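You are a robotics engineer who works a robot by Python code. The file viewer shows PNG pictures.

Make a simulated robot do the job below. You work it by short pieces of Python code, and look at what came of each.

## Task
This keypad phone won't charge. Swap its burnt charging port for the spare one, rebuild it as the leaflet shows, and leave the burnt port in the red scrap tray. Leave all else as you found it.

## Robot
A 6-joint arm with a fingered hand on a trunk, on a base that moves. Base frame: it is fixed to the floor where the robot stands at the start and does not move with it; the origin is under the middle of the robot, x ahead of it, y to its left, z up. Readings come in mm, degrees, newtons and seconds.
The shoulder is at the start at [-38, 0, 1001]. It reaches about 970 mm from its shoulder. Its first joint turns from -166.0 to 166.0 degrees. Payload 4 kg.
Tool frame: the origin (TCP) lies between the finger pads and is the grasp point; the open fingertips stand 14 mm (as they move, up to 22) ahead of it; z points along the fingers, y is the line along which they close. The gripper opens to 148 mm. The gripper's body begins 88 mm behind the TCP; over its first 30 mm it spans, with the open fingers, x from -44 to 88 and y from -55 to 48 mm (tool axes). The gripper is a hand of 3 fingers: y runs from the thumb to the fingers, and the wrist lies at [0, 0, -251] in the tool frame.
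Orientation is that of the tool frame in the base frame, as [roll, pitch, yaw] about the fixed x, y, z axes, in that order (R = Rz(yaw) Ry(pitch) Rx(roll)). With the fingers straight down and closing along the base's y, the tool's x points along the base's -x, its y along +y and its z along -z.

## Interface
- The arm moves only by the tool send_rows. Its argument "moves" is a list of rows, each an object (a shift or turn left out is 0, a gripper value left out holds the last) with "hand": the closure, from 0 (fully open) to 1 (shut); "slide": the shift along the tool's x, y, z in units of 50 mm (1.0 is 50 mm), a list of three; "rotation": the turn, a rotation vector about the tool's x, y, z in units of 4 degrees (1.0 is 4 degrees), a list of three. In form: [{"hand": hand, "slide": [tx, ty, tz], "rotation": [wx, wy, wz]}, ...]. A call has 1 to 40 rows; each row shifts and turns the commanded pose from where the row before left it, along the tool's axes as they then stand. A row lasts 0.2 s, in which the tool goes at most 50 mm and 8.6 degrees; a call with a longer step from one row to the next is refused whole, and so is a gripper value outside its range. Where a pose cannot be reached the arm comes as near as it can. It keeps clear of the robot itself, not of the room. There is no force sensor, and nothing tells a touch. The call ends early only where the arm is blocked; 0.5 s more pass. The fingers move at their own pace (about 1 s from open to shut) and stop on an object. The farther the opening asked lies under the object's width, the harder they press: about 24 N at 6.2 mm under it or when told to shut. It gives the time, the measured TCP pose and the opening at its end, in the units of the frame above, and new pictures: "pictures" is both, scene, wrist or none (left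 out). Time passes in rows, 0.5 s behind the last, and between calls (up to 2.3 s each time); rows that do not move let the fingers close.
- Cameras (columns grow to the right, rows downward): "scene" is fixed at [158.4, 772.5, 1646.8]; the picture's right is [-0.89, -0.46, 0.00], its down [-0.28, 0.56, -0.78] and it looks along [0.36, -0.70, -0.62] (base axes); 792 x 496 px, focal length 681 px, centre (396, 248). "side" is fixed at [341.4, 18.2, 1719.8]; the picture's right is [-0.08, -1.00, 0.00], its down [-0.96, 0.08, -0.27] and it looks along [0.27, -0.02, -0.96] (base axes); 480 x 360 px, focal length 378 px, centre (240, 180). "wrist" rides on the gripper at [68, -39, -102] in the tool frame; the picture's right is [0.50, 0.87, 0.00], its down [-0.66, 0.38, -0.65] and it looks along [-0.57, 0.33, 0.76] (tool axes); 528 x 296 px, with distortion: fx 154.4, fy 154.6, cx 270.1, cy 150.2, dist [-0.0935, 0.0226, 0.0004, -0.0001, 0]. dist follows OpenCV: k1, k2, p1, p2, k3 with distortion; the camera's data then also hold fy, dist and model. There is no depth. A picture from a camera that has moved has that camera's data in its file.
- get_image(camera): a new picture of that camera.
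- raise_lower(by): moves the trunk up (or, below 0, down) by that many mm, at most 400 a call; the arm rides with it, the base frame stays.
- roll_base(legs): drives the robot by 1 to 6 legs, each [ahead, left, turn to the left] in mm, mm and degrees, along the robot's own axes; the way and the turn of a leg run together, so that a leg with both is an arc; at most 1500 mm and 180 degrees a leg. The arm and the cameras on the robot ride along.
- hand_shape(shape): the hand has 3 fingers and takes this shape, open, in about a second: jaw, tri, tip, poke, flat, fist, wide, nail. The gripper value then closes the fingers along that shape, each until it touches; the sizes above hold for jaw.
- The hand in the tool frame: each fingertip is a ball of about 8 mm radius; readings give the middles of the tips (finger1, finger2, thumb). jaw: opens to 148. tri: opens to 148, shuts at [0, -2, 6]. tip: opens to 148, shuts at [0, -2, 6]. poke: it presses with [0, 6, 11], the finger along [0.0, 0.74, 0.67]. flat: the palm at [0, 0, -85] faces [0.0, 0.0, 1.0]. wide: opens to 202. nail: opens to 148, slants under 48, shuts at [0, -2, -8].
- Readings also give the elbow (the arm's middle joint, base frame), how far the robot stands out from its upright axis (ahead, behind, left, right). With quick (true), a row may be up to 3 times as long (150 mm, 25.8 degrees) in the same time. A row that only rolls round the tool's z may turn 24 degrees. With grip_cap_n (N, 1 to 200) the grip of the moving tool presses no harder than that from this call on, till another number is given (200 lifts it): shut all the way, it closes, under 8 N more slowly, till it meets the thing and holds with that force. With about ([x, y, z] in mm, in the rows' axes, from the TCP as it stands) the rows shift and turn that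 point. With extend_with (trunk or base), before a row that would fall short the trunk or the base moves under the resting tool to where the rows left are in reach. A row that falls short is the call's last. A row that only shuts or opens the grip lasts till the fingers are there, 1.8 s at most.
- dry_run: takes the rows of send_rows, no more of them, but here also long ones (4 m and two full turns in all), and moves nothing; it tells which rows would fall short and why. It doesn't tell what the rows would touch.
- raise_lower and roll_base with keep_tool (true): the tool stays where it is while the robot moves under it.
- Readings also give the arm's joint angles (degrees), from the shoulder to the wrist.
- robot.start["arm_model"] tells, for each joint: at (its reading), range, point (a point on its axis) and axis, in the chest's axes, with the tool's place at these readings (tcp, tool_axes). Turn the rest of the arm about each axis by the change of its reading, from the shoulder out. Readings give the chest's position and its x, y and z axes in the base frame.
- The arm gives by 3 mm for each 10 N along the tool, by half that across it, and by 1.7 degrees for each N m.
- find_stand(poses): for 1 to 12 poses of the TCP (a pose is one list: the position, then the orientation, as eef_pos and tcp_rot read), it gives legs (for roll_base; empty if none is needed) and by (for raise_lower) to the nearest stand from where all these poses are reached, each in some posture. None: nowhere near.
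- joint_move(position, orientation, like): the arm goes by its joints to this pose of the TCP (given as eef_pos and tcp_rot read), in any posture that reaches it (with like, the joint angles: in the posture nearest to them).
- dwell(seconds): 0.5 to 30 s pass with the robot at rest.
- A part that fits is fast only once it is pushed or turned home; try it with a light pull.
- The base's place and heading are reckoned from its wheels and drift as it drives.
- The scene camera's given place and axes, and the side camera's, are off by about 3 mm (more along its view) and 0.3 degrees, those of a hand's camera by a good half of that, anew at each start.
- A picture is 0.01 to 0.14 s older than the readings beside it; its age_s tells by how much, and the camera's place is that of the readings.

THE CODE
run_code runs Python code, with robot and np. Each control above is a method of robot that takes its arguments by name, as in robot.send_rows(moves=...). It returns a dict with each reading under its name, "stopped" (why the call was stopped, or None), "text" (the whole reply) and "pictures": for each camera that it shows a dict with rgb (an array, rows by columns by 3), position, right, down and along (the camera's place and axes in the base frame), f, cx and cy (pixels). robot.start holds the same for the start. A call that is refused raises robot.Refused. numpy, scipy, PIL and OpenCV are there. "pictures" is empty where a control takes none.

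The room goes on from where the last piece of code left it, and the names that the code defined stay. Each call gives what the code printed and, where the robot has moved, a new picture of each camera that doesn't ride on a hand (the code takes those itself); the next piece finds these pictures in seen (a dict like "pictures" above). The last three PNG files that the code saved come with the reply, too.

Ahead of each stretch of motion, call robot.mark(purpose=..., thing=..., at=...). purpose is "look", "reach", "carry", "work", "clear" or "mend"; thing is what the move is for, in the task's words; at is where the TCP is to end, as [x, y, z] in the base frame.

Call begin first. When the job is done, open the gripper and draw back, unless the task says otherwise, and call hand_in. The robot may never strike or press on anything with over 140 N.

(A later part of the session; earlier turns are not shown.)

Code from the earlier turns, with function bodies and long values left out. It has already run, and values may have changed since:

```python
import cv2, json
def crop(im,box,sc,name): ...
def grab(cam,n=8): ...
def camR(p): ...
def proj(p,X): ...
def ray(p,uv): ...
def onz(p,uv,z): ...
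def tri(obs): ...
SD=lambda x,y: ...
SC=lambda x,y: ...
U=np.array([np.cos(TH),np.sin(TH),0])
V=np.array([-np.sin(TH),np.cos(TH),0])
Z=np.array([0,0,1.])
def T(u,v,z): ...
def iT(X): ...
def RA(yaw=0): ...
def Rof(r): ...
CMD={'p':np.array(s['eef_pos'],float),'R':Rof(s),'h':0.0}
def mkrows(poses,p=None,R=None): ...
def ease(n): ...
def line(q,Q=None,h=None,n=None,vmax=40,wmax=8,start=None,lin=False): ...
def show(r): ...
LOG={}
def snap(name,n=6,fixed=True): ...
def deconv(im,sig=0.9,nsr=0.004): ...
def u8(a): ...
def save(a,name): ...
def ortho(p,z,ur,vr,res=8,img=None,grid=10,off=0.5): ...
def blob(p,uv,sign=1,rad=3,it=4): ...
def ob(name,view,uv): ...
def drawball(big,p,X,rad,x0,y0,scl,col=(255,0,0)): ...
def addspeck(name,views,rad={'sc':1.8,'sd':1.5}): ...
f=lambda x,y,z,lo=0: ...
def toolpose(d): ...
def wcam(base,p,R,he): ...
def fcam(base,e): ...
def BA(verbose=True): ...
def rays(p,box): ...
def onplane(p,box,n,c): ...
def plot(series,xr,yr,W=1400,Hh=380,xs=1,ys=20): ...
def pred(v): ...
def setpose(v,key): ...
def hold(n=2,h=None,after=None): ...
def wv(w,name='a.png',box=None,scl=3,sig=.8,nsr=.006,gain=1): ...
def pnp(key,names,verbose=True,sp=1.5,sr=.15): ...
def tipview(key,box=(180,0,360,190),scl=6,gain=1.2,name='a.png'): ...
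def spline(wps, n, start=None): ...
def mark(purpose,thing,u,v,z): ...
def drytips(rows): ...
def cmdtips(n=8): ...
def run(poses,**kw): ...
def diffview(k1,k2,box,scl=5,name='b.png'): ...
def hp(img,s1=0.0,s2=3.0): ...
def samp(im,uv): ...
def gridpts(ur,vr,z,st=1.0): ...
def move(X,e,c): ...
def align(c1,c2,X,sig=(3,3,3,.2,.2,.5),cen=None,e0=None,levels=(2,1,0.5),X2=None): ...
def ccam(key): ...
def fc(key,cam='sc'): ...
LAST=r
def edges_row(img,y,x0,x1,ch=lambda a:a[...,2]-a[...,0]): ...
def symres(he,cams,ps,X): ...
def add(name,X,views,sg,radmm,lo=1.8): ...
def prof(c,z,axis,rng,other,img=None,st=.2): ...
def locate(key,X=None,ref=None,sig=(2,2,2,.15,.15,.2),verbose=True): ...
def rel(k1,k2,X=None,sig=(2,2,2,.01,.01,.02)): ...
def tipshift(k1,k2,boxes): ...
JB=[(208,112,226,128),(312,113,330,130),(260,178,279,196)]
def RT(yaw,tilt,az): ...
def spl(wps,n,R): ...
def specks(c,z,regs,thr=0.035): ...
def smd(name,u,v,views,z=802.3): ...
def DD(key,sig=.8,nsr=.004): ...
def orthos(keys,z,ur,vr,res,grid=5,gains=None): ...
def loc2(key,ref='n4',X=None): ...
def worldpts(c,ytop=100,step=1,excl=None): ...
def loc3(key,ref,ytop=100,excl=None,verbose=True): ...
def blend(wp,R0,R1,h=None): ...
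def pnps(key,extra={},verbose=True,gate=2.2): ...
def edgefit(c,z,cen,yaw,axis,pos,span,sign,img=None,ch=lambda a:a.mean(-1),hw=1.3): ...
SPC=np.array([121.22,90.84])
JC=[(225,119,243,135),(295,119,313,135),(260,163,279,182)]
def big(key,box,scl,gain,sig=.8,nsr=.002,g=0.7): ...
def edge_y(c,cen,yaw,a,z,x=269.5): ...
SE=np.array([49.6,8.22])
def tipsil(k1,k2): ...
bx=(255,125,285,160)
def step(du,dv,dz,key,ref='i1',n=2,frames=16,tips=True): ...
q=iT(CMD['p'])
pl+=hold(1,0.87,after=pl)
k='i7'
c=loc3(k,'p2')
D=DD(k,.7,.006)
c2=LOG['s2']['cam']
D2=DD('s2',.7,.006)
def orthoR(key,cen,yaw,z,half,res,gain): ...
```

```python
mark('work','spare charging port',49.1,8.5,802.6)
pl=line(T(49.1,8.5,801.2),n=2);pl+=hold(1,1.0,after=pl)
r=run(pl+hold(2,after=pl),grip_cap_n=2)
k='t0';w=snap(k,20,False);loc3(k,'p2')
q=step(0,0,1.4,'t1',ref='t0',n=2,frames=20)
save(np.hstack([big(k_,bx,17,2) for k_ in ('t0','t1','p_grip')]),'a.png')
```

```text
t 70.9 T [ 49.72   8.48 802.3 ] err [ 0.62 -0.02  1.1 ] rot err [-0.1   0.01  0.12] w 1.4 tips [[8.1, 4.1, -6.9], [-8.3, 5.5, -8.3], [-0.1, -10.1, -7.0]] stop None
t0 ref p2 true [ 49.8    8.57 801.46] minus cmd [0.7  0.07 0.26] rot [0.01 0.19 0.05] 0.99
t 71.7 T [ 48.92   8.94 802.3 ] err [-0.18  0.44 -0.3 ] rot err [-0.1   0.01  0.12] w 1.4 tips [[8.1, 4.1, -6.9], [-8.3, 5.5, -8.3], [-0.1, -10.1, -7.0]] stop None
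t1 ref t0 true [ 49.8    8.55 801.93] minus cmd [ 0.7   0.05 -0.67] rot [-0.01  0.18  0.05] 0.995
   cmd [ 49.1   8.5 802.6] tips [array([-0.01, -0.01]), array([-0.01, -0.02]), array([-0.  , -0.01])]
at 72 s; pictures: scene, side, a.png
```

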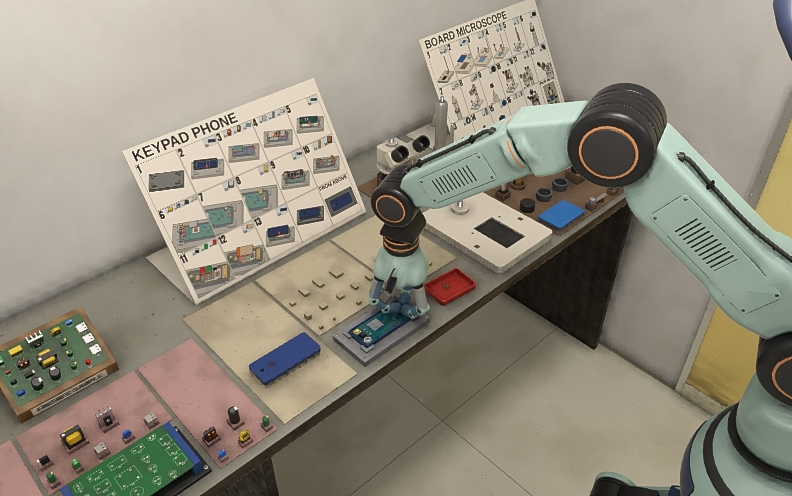

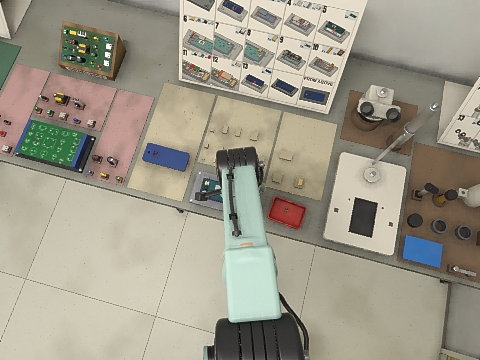

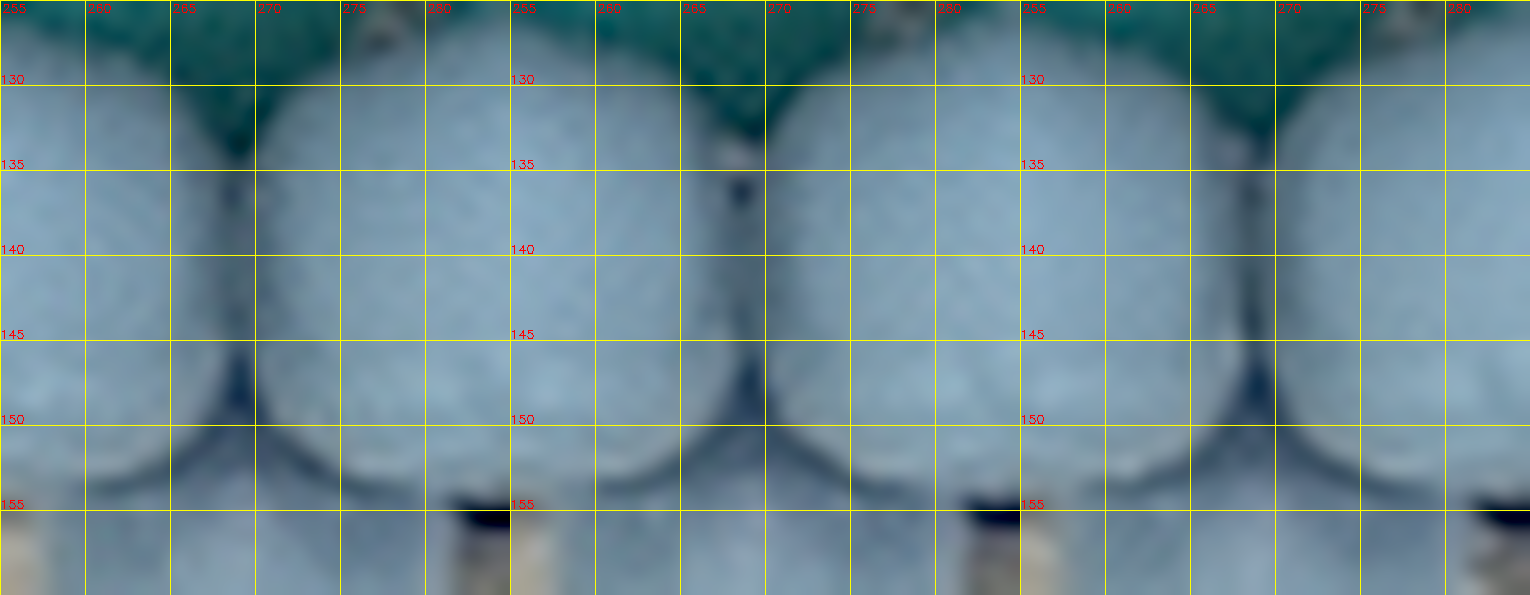

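```python
import inspect
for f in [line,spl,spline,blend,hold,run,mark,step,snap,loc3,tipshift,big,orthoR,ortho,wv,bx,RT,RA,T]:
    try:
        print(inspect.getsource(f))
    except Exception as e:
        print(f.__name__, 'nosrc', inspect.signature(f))
print(CMD, iT(CMD['p']))
print(list(LOG.keys()))
```

```text
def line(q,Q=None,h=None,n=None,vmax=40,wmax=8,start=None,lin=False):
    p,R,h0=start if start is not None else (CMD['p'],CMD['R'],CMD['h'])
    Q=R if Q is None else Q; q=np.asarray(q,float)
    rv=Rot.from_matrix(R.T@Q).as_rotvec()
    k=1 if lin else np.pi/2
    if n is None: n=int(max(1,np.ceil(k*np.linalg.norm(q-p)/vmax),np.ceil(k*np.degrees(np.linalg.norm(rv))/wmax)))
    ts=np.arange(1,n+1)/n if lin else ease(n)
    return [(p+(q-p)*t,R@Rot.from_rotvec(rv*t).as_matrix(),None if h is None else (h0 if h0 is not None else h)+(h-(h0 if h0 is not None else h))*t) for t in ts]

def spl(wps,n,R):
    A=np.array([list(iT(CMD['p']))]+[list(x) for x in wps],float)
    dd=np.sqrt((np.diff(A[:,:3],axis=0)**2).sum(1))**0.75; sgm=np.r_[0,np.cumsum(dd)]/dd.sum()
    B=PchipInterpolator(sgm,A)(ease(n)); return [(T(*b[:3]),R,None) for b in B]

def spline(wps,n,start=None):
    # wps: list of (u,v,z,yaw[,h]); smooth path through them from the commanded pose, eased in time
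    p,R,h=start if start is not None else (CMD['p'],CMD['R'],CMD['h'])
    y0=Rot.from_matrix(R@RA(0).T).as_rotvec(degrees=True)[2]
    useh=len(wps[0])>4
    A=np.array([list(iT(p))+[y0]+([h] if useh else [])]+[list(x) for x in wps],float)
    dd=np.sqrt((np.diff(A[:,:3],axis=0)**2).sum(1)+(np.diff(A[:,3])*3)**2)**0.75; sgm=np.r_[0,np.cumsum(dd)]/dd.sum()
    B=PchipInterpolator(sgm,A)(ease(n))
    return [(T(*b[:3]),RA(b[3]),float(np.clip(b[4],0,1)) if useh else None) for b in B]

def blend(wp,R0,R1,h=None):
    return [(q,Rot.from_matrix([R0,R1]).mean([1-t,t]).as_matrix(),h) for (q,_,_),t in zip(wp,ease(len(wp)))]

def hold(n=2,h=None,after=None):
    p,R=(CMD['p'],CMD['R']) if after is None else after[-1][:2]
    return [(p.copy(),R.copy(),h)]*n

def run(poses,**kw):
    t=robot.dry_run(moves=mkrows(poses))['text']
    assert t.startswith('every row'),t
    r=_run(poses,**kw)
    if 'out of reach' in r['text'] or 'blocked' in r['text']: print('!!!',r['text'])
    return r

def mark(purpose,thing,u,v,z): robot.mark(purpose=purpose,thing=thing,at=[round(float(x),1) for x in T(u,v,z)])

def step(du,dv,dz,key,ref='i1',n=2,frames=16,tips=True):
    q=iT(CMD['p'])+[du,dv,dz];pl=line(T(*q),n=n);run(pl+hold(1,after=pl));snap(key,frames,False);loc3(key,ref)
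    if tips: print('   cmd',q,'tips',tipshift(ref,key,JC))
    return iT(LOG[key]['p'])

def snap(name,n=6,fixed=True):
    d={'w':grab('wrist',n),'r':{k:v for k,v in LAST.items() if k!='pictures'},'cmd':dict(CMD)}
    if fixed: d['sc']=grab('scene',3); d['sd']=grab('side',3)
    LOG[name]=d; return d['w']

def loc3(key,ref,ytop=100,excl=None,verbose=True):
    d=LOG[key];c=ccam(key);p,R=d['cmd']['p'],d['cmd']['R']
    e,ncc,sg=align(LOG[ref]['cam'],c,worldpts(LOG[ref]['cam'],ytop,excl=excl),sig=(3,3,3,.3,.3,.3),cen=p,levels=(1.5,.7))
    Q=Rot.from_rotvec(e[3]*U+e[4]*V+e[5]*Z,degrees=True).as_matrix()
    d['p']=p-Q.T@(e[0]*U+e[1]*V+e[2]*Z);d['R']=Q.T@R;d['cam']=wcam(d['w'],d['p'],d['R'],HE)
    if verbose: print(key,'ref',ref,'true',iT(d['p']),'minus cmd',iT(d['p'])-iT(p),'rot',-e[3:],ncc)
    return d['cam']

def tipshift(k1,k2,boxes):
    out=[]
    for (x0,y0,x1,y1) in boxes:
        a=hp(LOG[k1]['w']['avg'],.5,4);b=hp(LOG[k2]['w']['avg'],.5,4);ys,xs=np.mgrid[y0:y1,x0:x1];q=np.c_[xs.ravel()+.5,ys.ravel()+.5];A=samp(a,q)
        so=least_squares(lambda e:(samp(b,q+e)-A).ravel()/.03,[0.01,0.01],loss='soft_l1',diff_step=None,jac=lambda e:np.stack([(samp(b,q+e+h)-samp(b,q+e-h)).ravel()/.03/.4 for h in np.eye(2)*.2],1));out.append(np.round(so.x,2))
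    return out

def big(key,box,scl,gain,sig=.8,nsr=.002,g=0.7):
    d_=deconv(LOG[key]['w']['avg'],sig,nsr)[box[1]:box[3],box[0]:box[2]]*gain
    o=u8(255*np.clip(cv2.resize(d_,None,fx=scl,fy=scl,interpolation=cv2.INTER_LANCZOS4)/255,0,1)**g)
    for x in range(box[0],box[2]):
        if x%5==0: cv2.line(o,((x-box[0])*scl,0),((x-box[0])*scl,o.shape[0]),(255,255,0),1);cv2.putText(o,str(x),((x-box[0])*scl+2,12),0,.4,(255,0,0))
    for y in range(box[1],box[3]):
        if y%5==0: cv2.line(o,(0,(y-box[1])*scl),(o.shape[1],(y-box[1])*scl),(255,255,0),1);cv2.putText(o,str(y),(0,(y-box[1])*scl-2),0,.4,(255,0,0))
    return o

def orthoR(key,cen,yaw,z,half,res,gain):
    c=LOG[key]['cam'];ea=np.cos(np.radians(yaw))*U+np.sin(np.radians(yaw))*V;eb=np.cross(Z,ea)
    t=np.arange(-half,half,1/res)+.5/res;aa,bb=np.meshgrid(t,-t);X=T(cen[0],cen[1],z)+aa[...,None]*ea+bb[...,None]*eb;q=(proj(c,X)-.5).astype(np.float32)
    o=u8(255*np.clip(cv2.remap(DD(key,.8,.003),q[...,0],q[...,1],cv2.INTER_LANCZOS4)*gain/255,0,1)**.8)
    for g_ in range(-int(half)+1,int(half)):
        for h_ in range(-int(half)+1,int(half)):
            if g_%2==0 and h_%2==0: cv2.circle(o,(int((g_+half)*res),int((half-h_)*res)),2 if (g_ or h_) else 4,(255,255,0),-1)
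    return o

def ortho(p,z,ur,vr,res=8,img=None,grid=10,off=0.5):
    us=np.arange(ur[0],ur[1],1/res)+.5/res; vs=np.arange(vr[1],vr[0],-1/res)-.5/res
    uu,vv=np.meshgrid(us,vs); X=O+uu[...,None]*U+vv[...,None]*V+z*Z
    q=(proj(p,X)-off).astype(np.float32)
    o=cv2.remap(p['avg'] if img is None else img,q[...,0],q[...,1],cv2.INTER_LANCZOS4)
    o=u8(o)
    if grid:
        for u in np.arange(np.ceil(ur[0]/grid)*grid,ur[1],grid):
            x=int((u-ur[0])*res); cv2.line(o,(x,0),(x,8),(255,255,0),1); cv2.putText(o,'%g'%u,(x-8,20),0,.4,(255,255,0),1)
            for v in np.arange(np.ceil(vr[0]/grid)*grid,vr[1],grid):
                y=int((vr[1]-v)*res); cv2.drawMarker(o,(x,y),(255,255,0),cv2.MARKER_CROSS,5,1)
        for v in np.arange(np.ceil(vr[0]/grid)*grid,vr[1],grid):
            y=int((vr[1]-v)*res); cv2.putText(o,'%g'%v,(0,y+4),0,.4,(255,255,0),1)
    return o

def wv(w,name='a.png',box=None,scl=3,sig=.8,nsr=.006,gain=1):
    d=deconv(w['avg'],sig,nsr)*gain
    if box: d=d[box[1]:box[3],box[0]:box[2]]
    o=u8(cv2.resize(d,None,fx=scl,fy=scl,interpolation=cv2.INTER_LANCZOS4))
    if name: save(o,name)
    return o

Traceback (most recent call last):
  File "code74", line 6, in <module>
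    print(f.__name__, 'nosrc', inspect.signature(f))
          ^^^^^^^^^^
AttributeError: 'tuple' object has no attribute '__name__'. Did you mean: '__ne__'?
at 72 s; pictures: none, as the robot has not moved
```

```python
print(iT(CMD['p']),CMD['h'])
print(list(LOG.keys()))
print(bx,JC,JB)
print(LAST['text'])
save(wv(LOG['t1']['w'],None,scl=2,gain=1.3),'a.png')
save(big('t1',(235,105,305,165),14,1.6),'b.png')
save(big('i7',(235,105,305,165),14,1.6),'c.png')
```

```text
[ 49.1   8.5 802.6] 1.0
['start', 'a1', 'a2', 'a3', 'a4', 'cov_pre', 'cov_grip', 'cov_grip2', 'cov_up', 'c2', 'cov_g3', 'cov_up2', 'cov_set0', 'cov_set1', 'cov_set2', 'cov_left', 'n1', 'n2', 'n3_0', 'n3_1', 'n4', 'n5', 'br_grip', 'br_up', 'top1', 'r2a', 'r2b', 'r2c', 'p1', 'p2', 'p_grip', 'p_up', 'tray1', 's1', 's2', 's_grip', 's_up', 'i1', 'i2', 'i3', 'i4', 'i5', 'i6', 'i7', 't0', 't1']
(255, 125, 285, 160) [(225, 119, 243, 135), (295, 119, 313, 135), (260, 163, 279, 182)] [(208, 112, 226, 128), (312, 113, 330, 130), (260, 178, 279, 196)]
clock: 71.7
eef_pos: [555.1, -7.6, 802.3]
tcp_rot: [179.0, 1.9, 70.7]
grip_width: 1.4
shape: nail
fingertips: [[8.1, 4.1, -6.9], [-8.3, 5.5, -8.3], [-0.1, -10.1, -7.0]]
joint angles: [-0.1, 34.2, 0.0, 82.3, -2.7, 51.8, 21.1]
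elbow: [258.2, -0.8, 1236.0]
joints allow a turn about the tool's z of: [150.0, -190.0]
trunk travel left (down, up): [-150.0, 167.0]
robot x, y, heading: [0.6, 2.8, -0.3]
stands out: [608.0, 316.0, 348.0, 260.0]
chest position: [-66.6, 0.2, 1005.1]
chest axes: [[0.9805, 0.0, -0.1964], [0.0, 1.0, 0.0], [0.1964, 0.0, 0.9805]]
at 72 s; pictures: a.png, b.png, c.png
```

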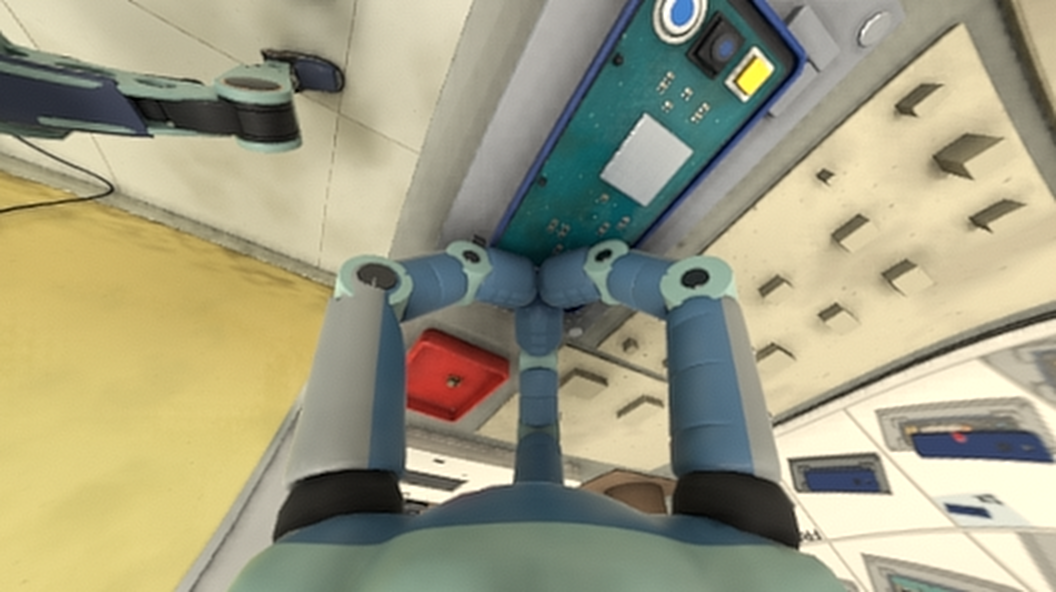

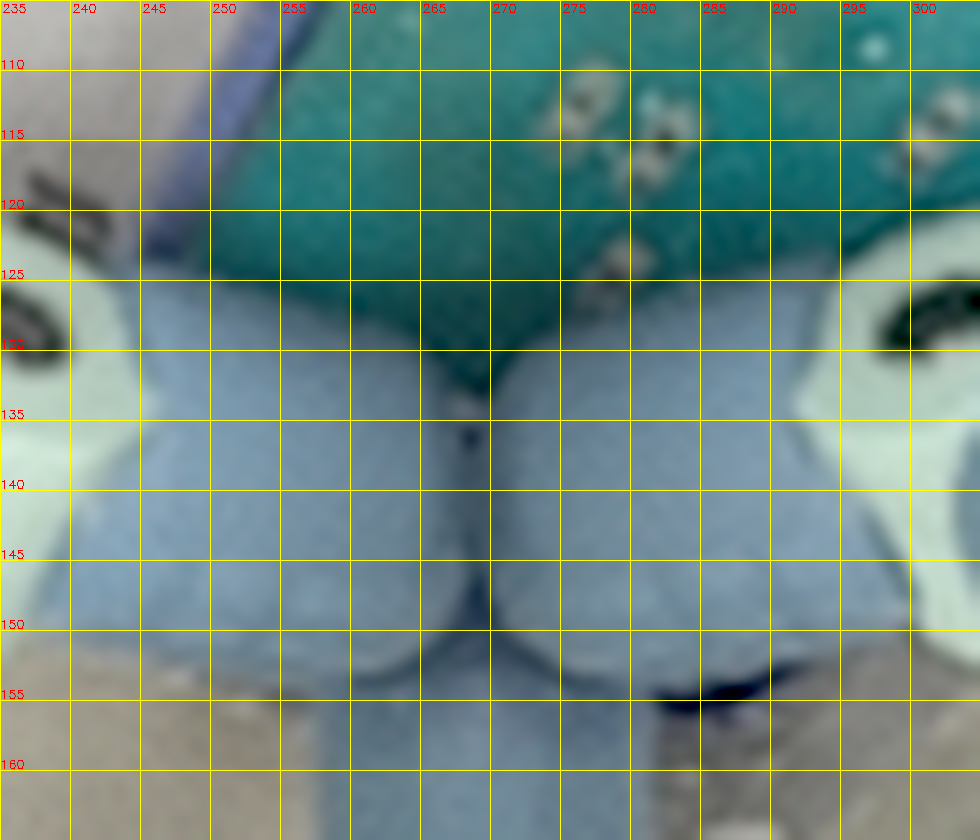

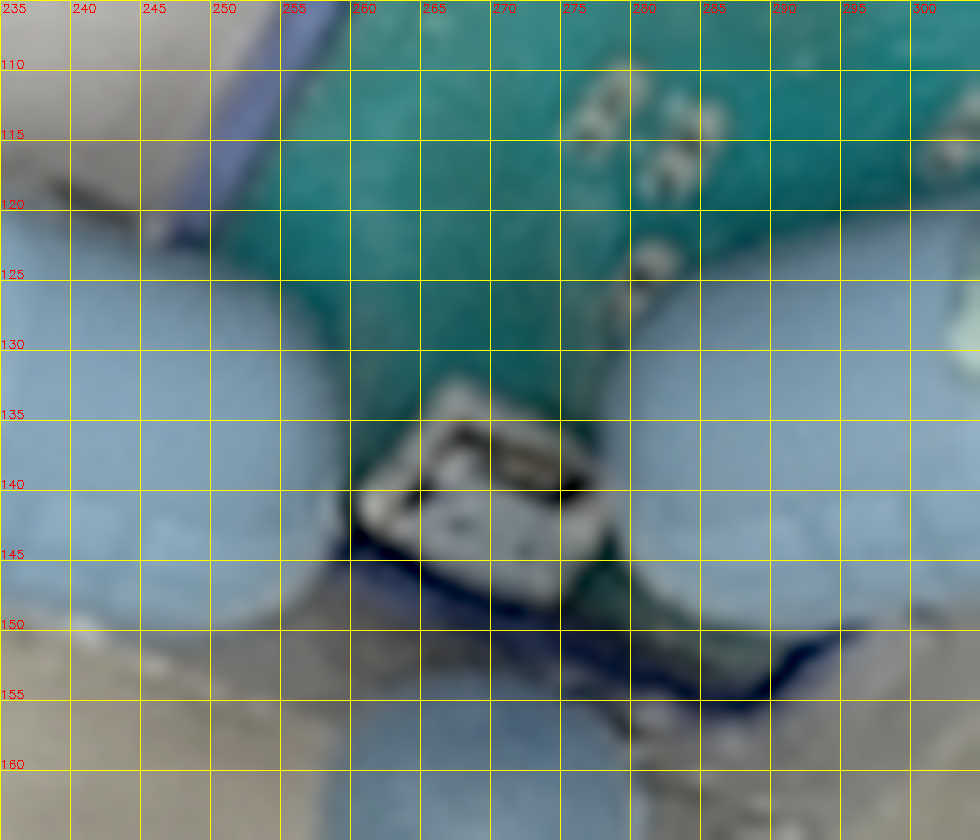

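```python
for k in ['p1','p2','p_grip','p_up','i1','i2','i3','i4','i5','i6','i7','t0','t1']:
    d=LOG[k];print(k,'cmd',iT(d['cmd']['p']),d['cmd']['h'],'true',iT(d['p']) if 'p' in d else None,d['r']['fingertips'],d['r']['grip_width'],d['r']['clock'])
o=np.hstack([orthoR(k,SE[:2],0,804.3,10,28,1.5) for k in ['p2','i7']])
save(o,'a.png')
o=np.hstack([orthoR(k,SE[:2],0,802.4,10,28,1.5) for k in ['p2','i7']])
save(o,'b.png')
```

```text
p1 cmd [ 49.4   8.7 806. ] 0.85 true [ 49.78   8.14 805.8 ] [[16.9, 10.0, -7.9], [-16.6, 9.2, -8.4], [0.4, -18.7, -8.0]] 22.3 46.4
p2 cmd [ 49.25   8.9  801.1 ] 0.85 true [ 49.8    8.36 800.96] [[16.9, 10.0, -7.9], [-16.6, 9.2, -8.4], [0.4, -18.7, -8.0]] 22.3 47.5
p_grip cmd [ 49.25   8.9  801.1 ] 1.0 true [ 49.91   8.61 801.43] [[8.2, 4.4, -6.9], [-7.8, 4.9, -8.0], [-0.2, -10.0, -7.9]] 1.7 49.3
p_up cmd [ 49.25   8.9  820.  ] 1.0 true [ 49.45   9.08 819.34] [[8.2, 4.4, -6.9], [-7.8, 4.9, -8.0], [-0.2, -10.0, -7.9]] 1.7 50.6
i1 cmd [ 50.2   8.6 804. ] 1.0 true [ 50.5    8.85 803.4 ] [[9.4, 4.9, -7.7], [-8.1, 5.6, -6.4], [0.7, -9.1, -7.9]] 2.5 63.8
i2 cmd [ 50.4    7.75 803.4 ] 1.0 true [ 50.64   8.98 803.62] [[9.4, 4.9, -7.7], [-8.1, 5.6, -6.4], [0.7, -9.1, -7.9]] 2.5 64.5
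i3 cmd [ 50.4    7.75 803.4 ] 1.0 true [ 50.62   8.96 803.61] [[9.4, 4.9, -7.7], [-8.1, 5.6, -6.4], [0.7, -9.1, -7.9]] 2.5 65.0
i4 cmd [ 50.4    6.85 803.  ] 1.0 true [ 50.86   7.78 802.92] [[9.4, 4.9, -7.7], [-8.1, 5.6, -6.4], [0.7, -9.1, -7.9]] 2.5 65.7
i5 cmd [ 50.25   7.45 800.8 ] 1.0 true [ 50.73   7.6  801.46] [[9.4, 4.9, -7.7], [-8.1, 5.6, -6.4], [-0.6, -8.8, -8.9]] 2.7 66.6
i6 cmd [ 50.25   7.65 798.2 ] 1.0 true [ 50.78   7.6  800.74] [[9.4, 4.9, -7.7], [-8.7, 4.8, -8.0], [-0.6, -8.8, -8.9]] 3.0 67.5
i7 cmd [ 50.25   7.65 801.4 ] 0.87 true [ 50.85   7.47 801.24] [[14.6, 8.7, -8.6], [-14.9, 9.1, -7.5], [0.5, -18.4, -8.1]] 19.4 69.2
t0 cmd [ 49.1   8.5 801.2] 1.0 true [ 49.8    8.57 801.46] [[8.1, 4.1, -6.9], [-8.3, 5.5, -8.3], [-0.1, -10.1, -7.0]] 1.4 70.9
t1 cmd [ 49.1   8.5 802.6] 1.0 true [ 49.8    8.55 801.93] [[8.1, 4.1, -6.9], [-8.3, 5.5, -8.3], [-0.1, -10.1, -7.0]] 1.4 71.7
at 72 s; pictures: a.png, b.png
```

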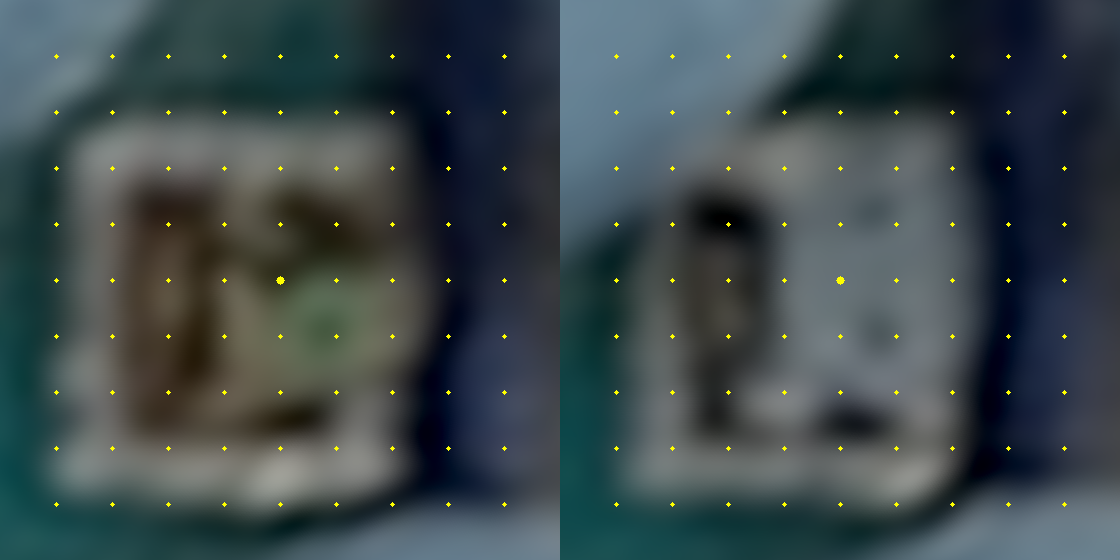

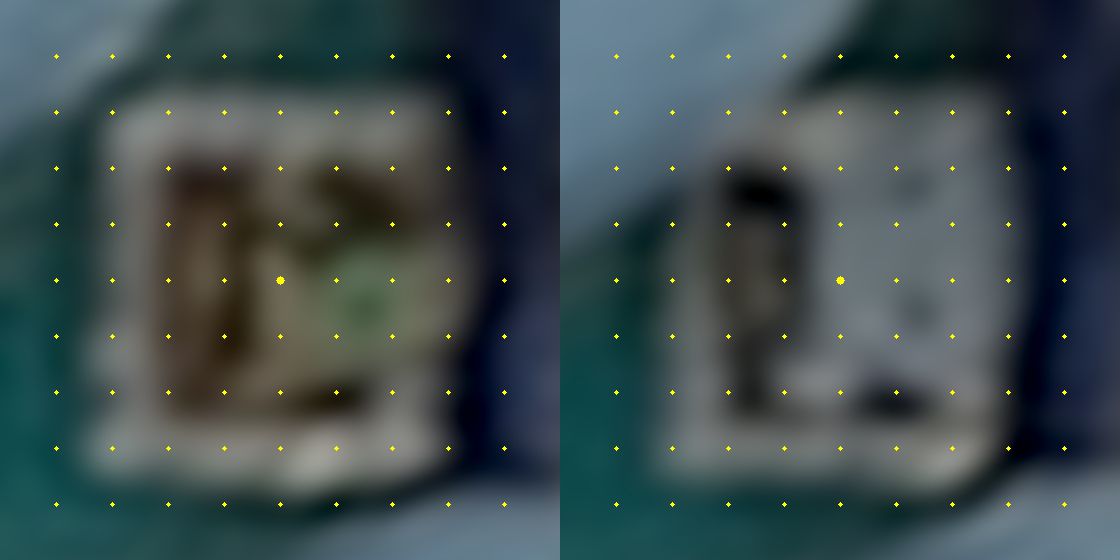

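```python
mark('work','spare charging port',49.1,8.5,803.9)
step(0,0,1.3,'t2',ref='t0')
print(LAST['fingertips'],LAST['grip_width'])
save(np.hstack([big(k,(258,122,280,160),22,2.0) for k in ['t0','t1','t2']]),'b.png')
```

```text
t 72.4 T [ 49.67   9.53 803.5 ] err [ 0.57  1.03 -0.4 ] rot err [-0.1   0.01  0.12] w 1.4 tips [[8.1, 4.1, -6.9], [-8.3, 5.5, -8.3], [-0.1, -10.1, -7.0]] stop None
t2 ref t0 true [ 49.81   8.57 803.58] minus cmd [ 0.71  0.07 -0.32] rot [-0.01  0.17  0.06] 0.99
   cmd [ 49.1   8.5 803.9] tips [array([-0.02, -0.02]), array([ 0.02, -0.06]), array([-0.02, -0.03])]
[[8.1, 4.1, -6.9], [-8.3, 5.5, -8.3], [-0.1, -10.1, -7.0]] 1.4
at 72 s; pictures: scene, side, b.png
```

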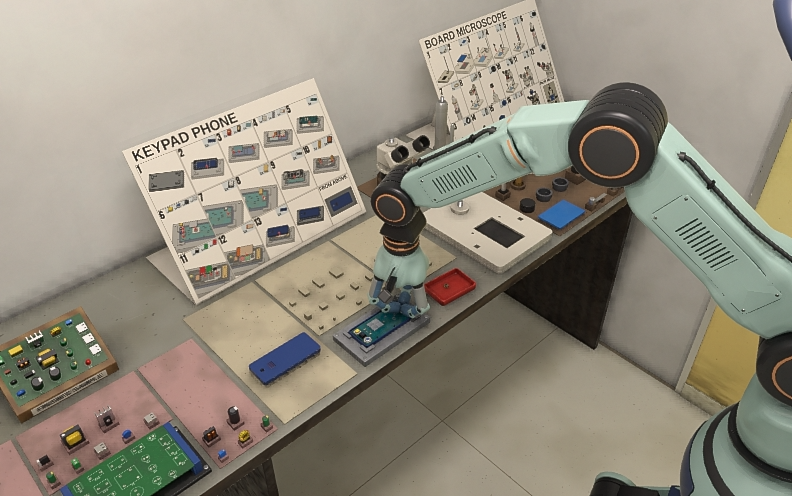

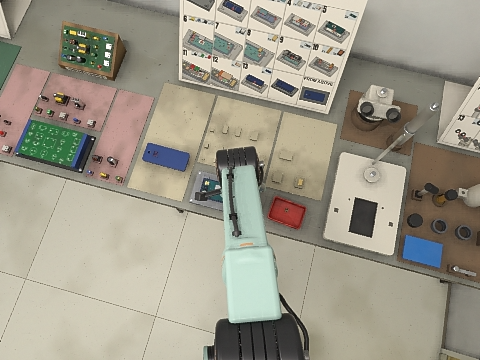

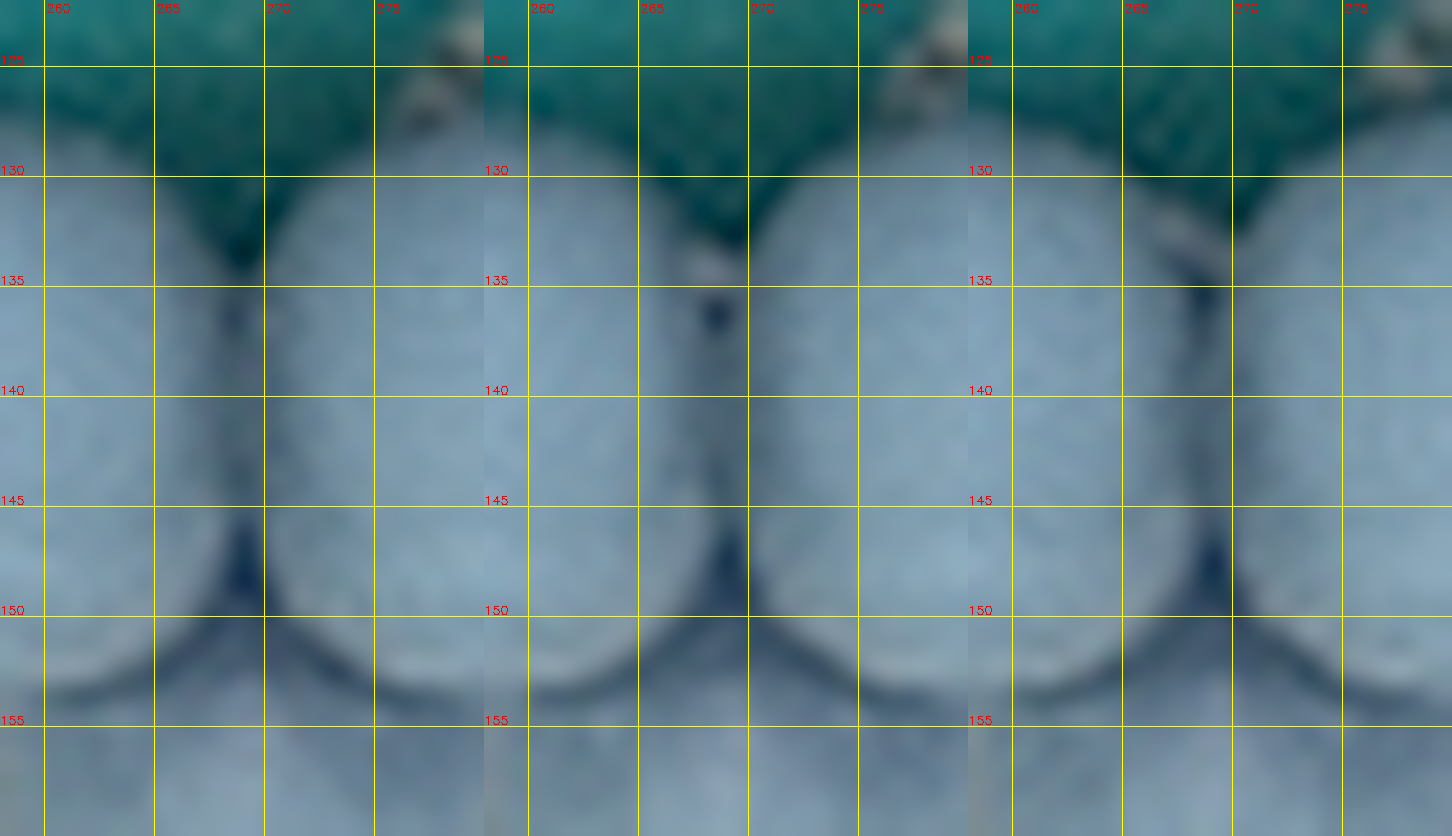

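```python
mark('mend','spare charging port',49.25,9.1,813)
pl=line(T(49.25,9.1,813),n=3);run(pl+hold(1,after=pl),grip_cap_n=4)
snap('t3',16,False);loc3('t3','t0')
print(tipshift('t0','t3',JC),tipshift('t0','t1',JC),tipshift('i4','i5',JC),tipshift('i4','i6',JC),tipshift('p_grip','p_up',JC))
save(np.hstack([big(k,(255,112,285,160),16,2.0) for k in ['t2','t3','p_up']]),'b.png')
```

```text
t 73.3 T [ 49.45   9.55 814.3 ] err [0.2  0.45 1.3 ] rot err [0.   0.11 0.12] w 1.4 tips [[8.4, 5.4, -8.1], [-8.3, 5.4, -6.8], [-0.1, -10.1, -7.0]] stop None
t3 ref t0 true [ 49.38   9.07 813.31] minus cmd [ 0.13 -0.03  0.31] rot [-0.07  0.09  0.07] 0.963
[array([0.01, 0.01]), array([0.05, 0.18]), array([-0.41, -0.25])] [array([-0.01, -0.01]), array([-0.01, -0.02]), array([-0.  , -0.01])] [array([0.05, 0.07]), array([0.05, 0.06]), array([-0.01,  0.1 ])] [array([0.11, 0.25]), array([0.4 , 0.03]), array([0.11, 0.57])] [array([0.01, 0.01]), array([-0.06,  0.03]), array([-0.36, -0.03])]
at 73 s; pictures: scene, side, b.png
```

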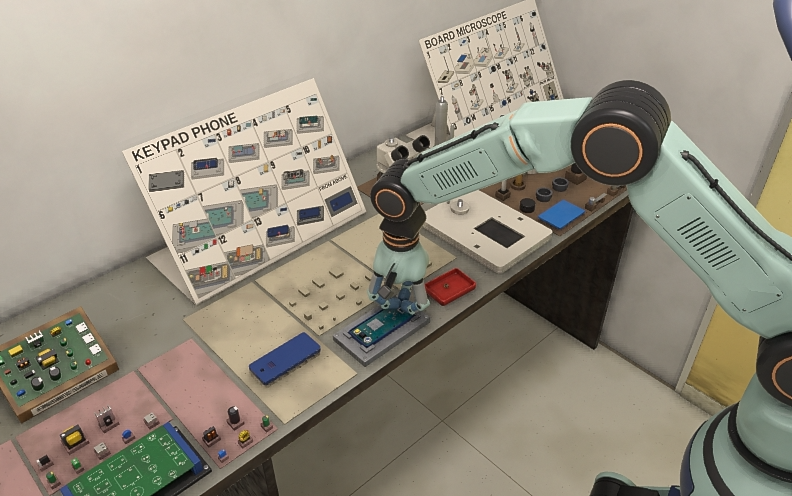

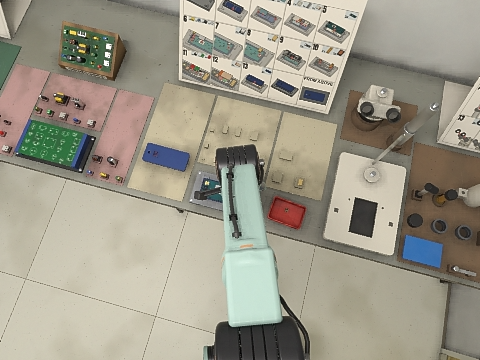

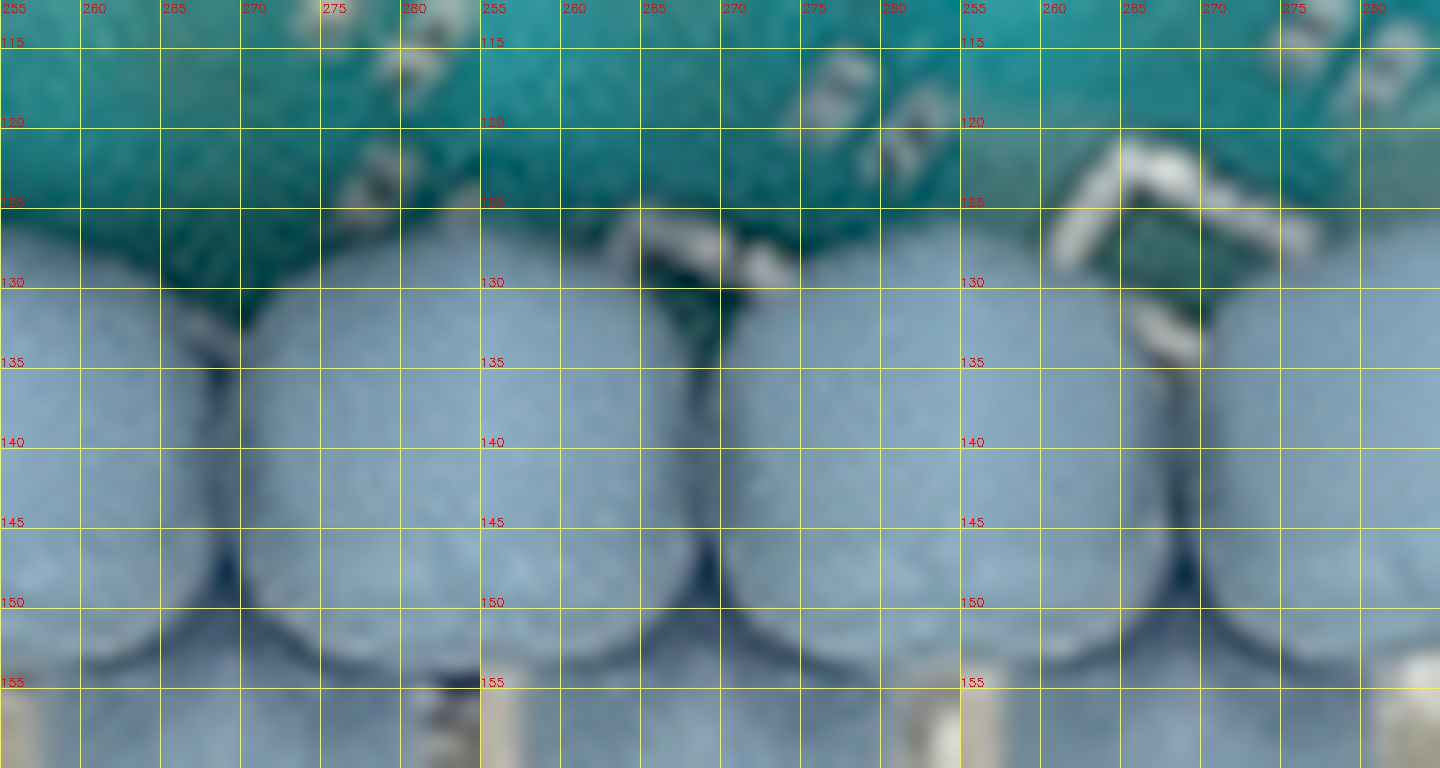

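```python
mark('mend','spare charging port',49.3,9.1,801)
pl=line(T(49.3,9.1,803.2),n=4);run(pl+hold(1,after=pl))
snap('t4',16,False);loc3('t4','t0')
print(tipshift('t0','t4',JC))
save(np.hstack([big(k,(258,122,280,160),22,2.0) for k in ['t0','t2','t4']]),'b.png')
```

```text
t 74.4 T [ 50.26   9.95 804.1 ] err [0.96 0.85 0.9 ] rot err [-0.1   0.01  0.12] w 1.4 tips [[8.4, 5.4, -8.1], [-8.3, 5.4, -6.8], [-0.1, -10.1, -7.0]] stop None
t4 ref t0 true [ 49.64   9.87 803.2 ] minus cmd [0.34 0.77 0.  ] rot [0.01 0.15 0.06] 0.988
[array([ 0.01, -0.01]), array([0.1 , 0.13]), array([-0.2 , -0.19])]
at 74 s; pictures: scene, side, b.png
```

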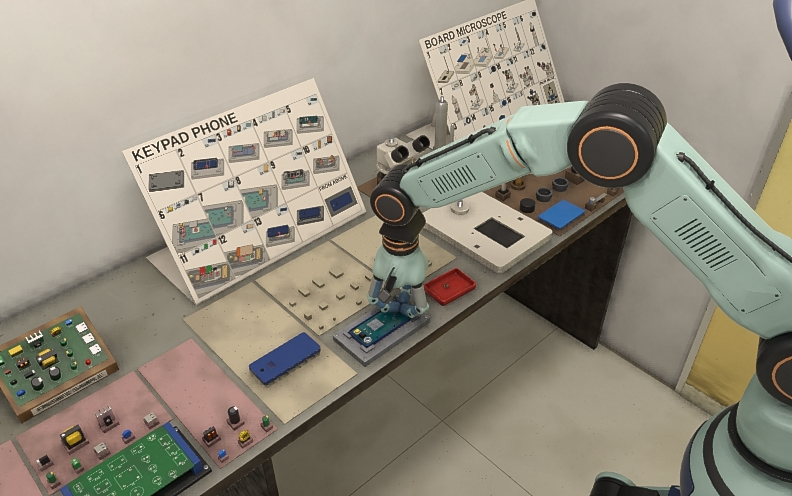

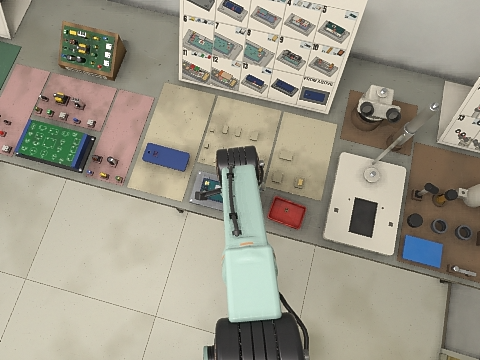

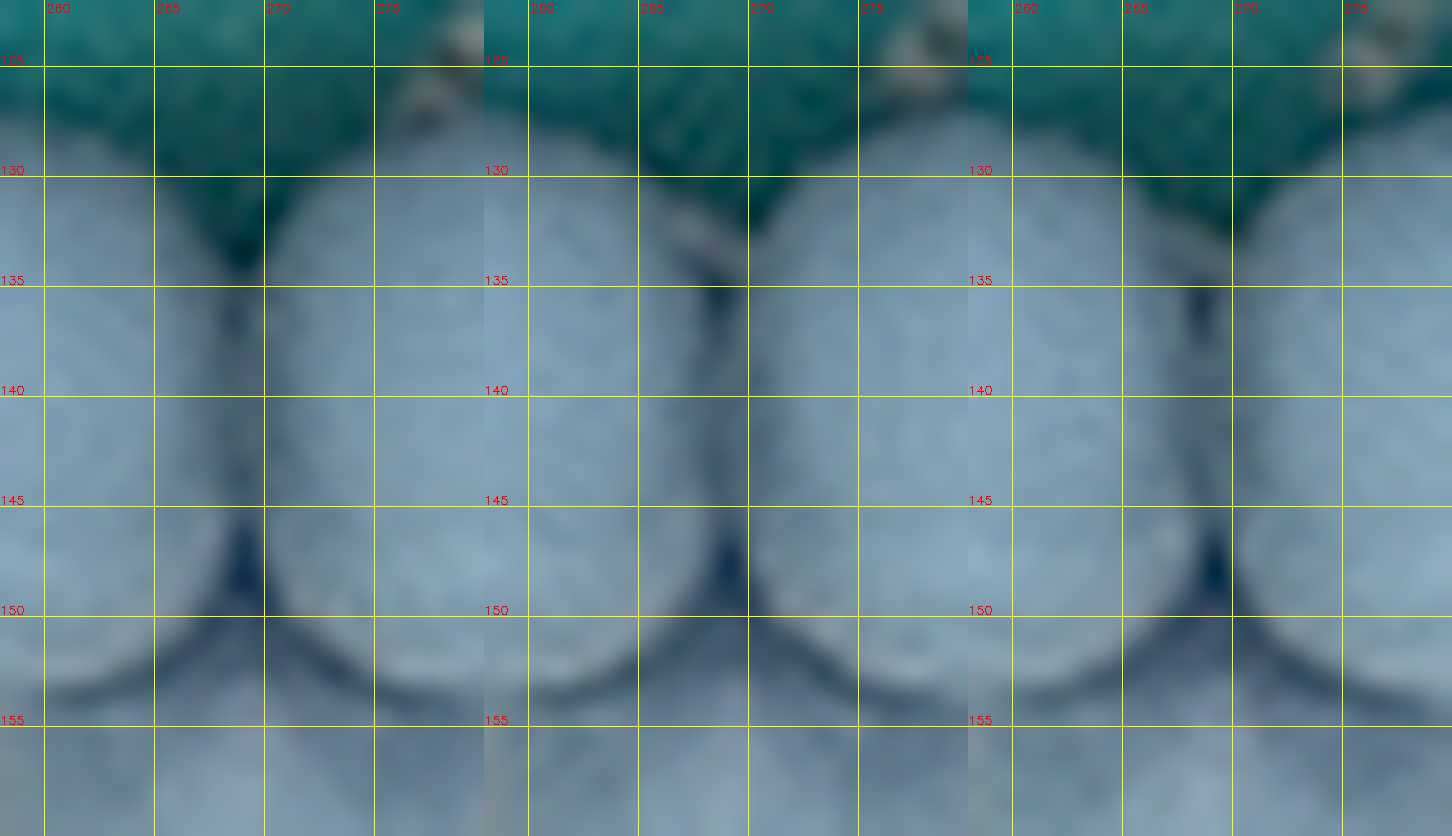

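```python
step(0.05,-1.45,-0.3,'t5',ref='t0')
```

```text
t 75.1 T [ 49.47   8.29 803.3 ] err [0.12 0.64 0.4 ] rot err [-0.1   0.01  0.12] w 1.4 tips [[8.4, 5.4, -8.1], [-8.3, 5.4, -6.8], [-0.1, -10.1, -7.0]] stop None
t5 ref t0 true [ 49.77   8.46 802.98] minus cmd [0.42 0.81 0.08] rot [0.   0.17 0.05] 0.992
   cmd [ 49.35   7.65 802.9 ] tips [array([ 0.02, -0.  ]), array([0.09, 0.14]), array([-0.14, -0.19])]
at 75 s; pictures: scene, side
```

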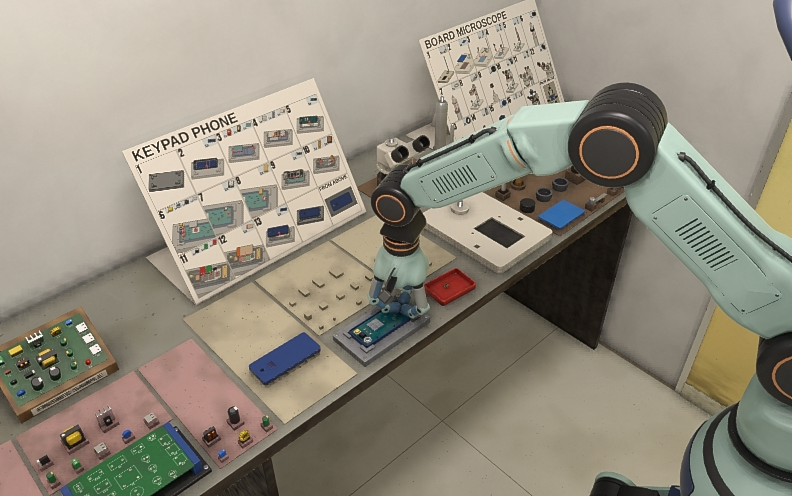

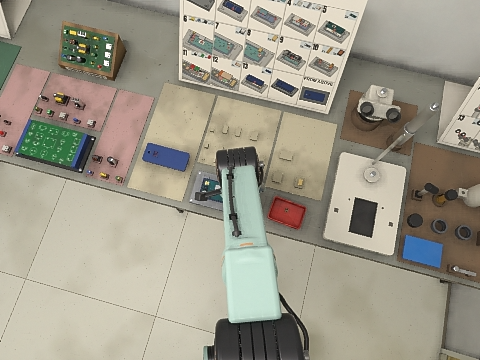

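```python
step(-0.05,0.65,-2.3,'t6',ref='t0')
save(np.hstack([big(k,(258,122,280,160),22,2.0) for k in ['t0','t6','p_grip']]),'b.png')
```

```text
t 75.8 T [ 49.42   7.85 801.6 ] err [ 0.12 -0.45  1.  ] rot err [0.   0.01 0.12] w 1.4 tips [[8.4, 5.4, -8.1], [-8.3, 5.4, -6.8], [-0.1, -10.1, -7.0]] stop None
t6 ref t0 true [ 49.85   8.58 801.41] minus cmd [0.55 0.28 0.81] rot [0.05 0.19 0.04] 0.998
   cmd [ 49.3   8.3 800.6] tips [array([0.01, 0.01]), array([0.14, 0.2 ]), array([-0.19, -0.17])]
at 76 s; pictures: scene, side, b.png
```

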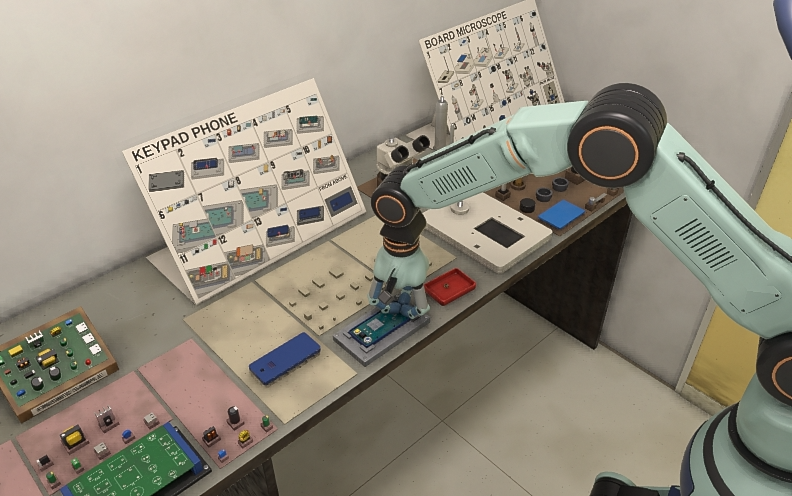

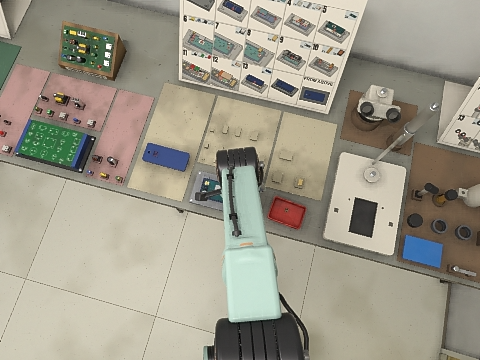

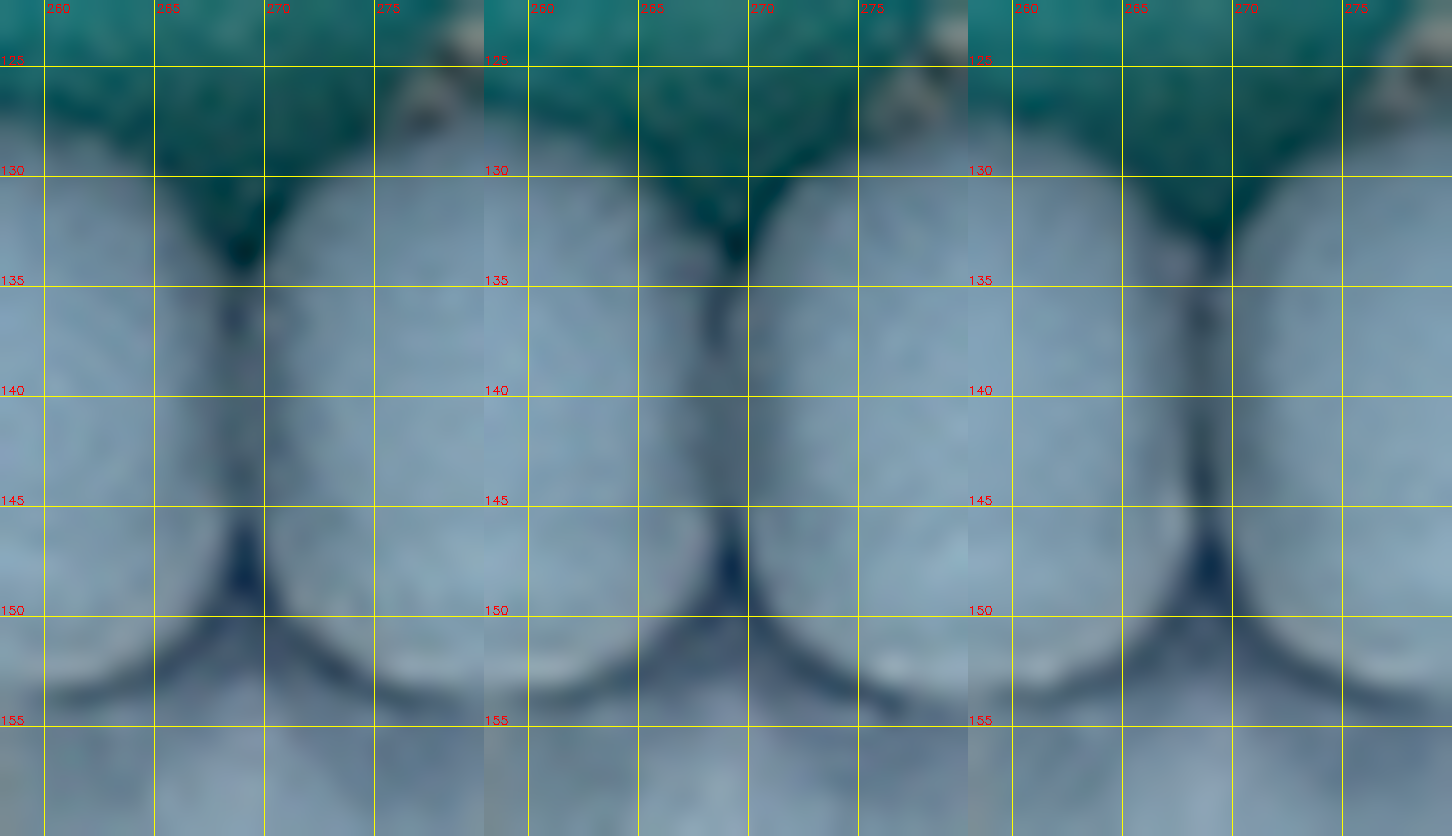

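```python
mark('work','spare charging port',49.3,8.45,794.2)
pl=line(T(49.3,8.45,794.2),n=4);run(pl+hold(2,after=pl),grip_cap_n=12)
snap('t7',16,False);loc3('t7','t0')
print(tipshift('t0','t7',JC))
save(np.hstack([big(k,(258,122,280,160),22,2.0) for k in ['t0','t6','t7']]),'b.png')
```

```text
t 77.1 T [ 49.79   8.29 801.5 ] err [ 0.49 -0.16  7.3 ] rot err [0.2  0.01 0.13] w 2.6 tips [[8.4, 5.4, -8.1], [-7.8, 4.8, -8.6], [-0.1, -10.1, -7.0]] stop None
t7 ref t0 true [ 49.87   8.77 800.47] minus cmd [0.57 0.32 6.27] rot [0.3  0.17 0.05] 0.99
[array([-0.29,  0.01]), array([0.31, 0.01]), array([-0.22,  0.2 ])]
at 77 s; pictures: scene, side, b.png
```

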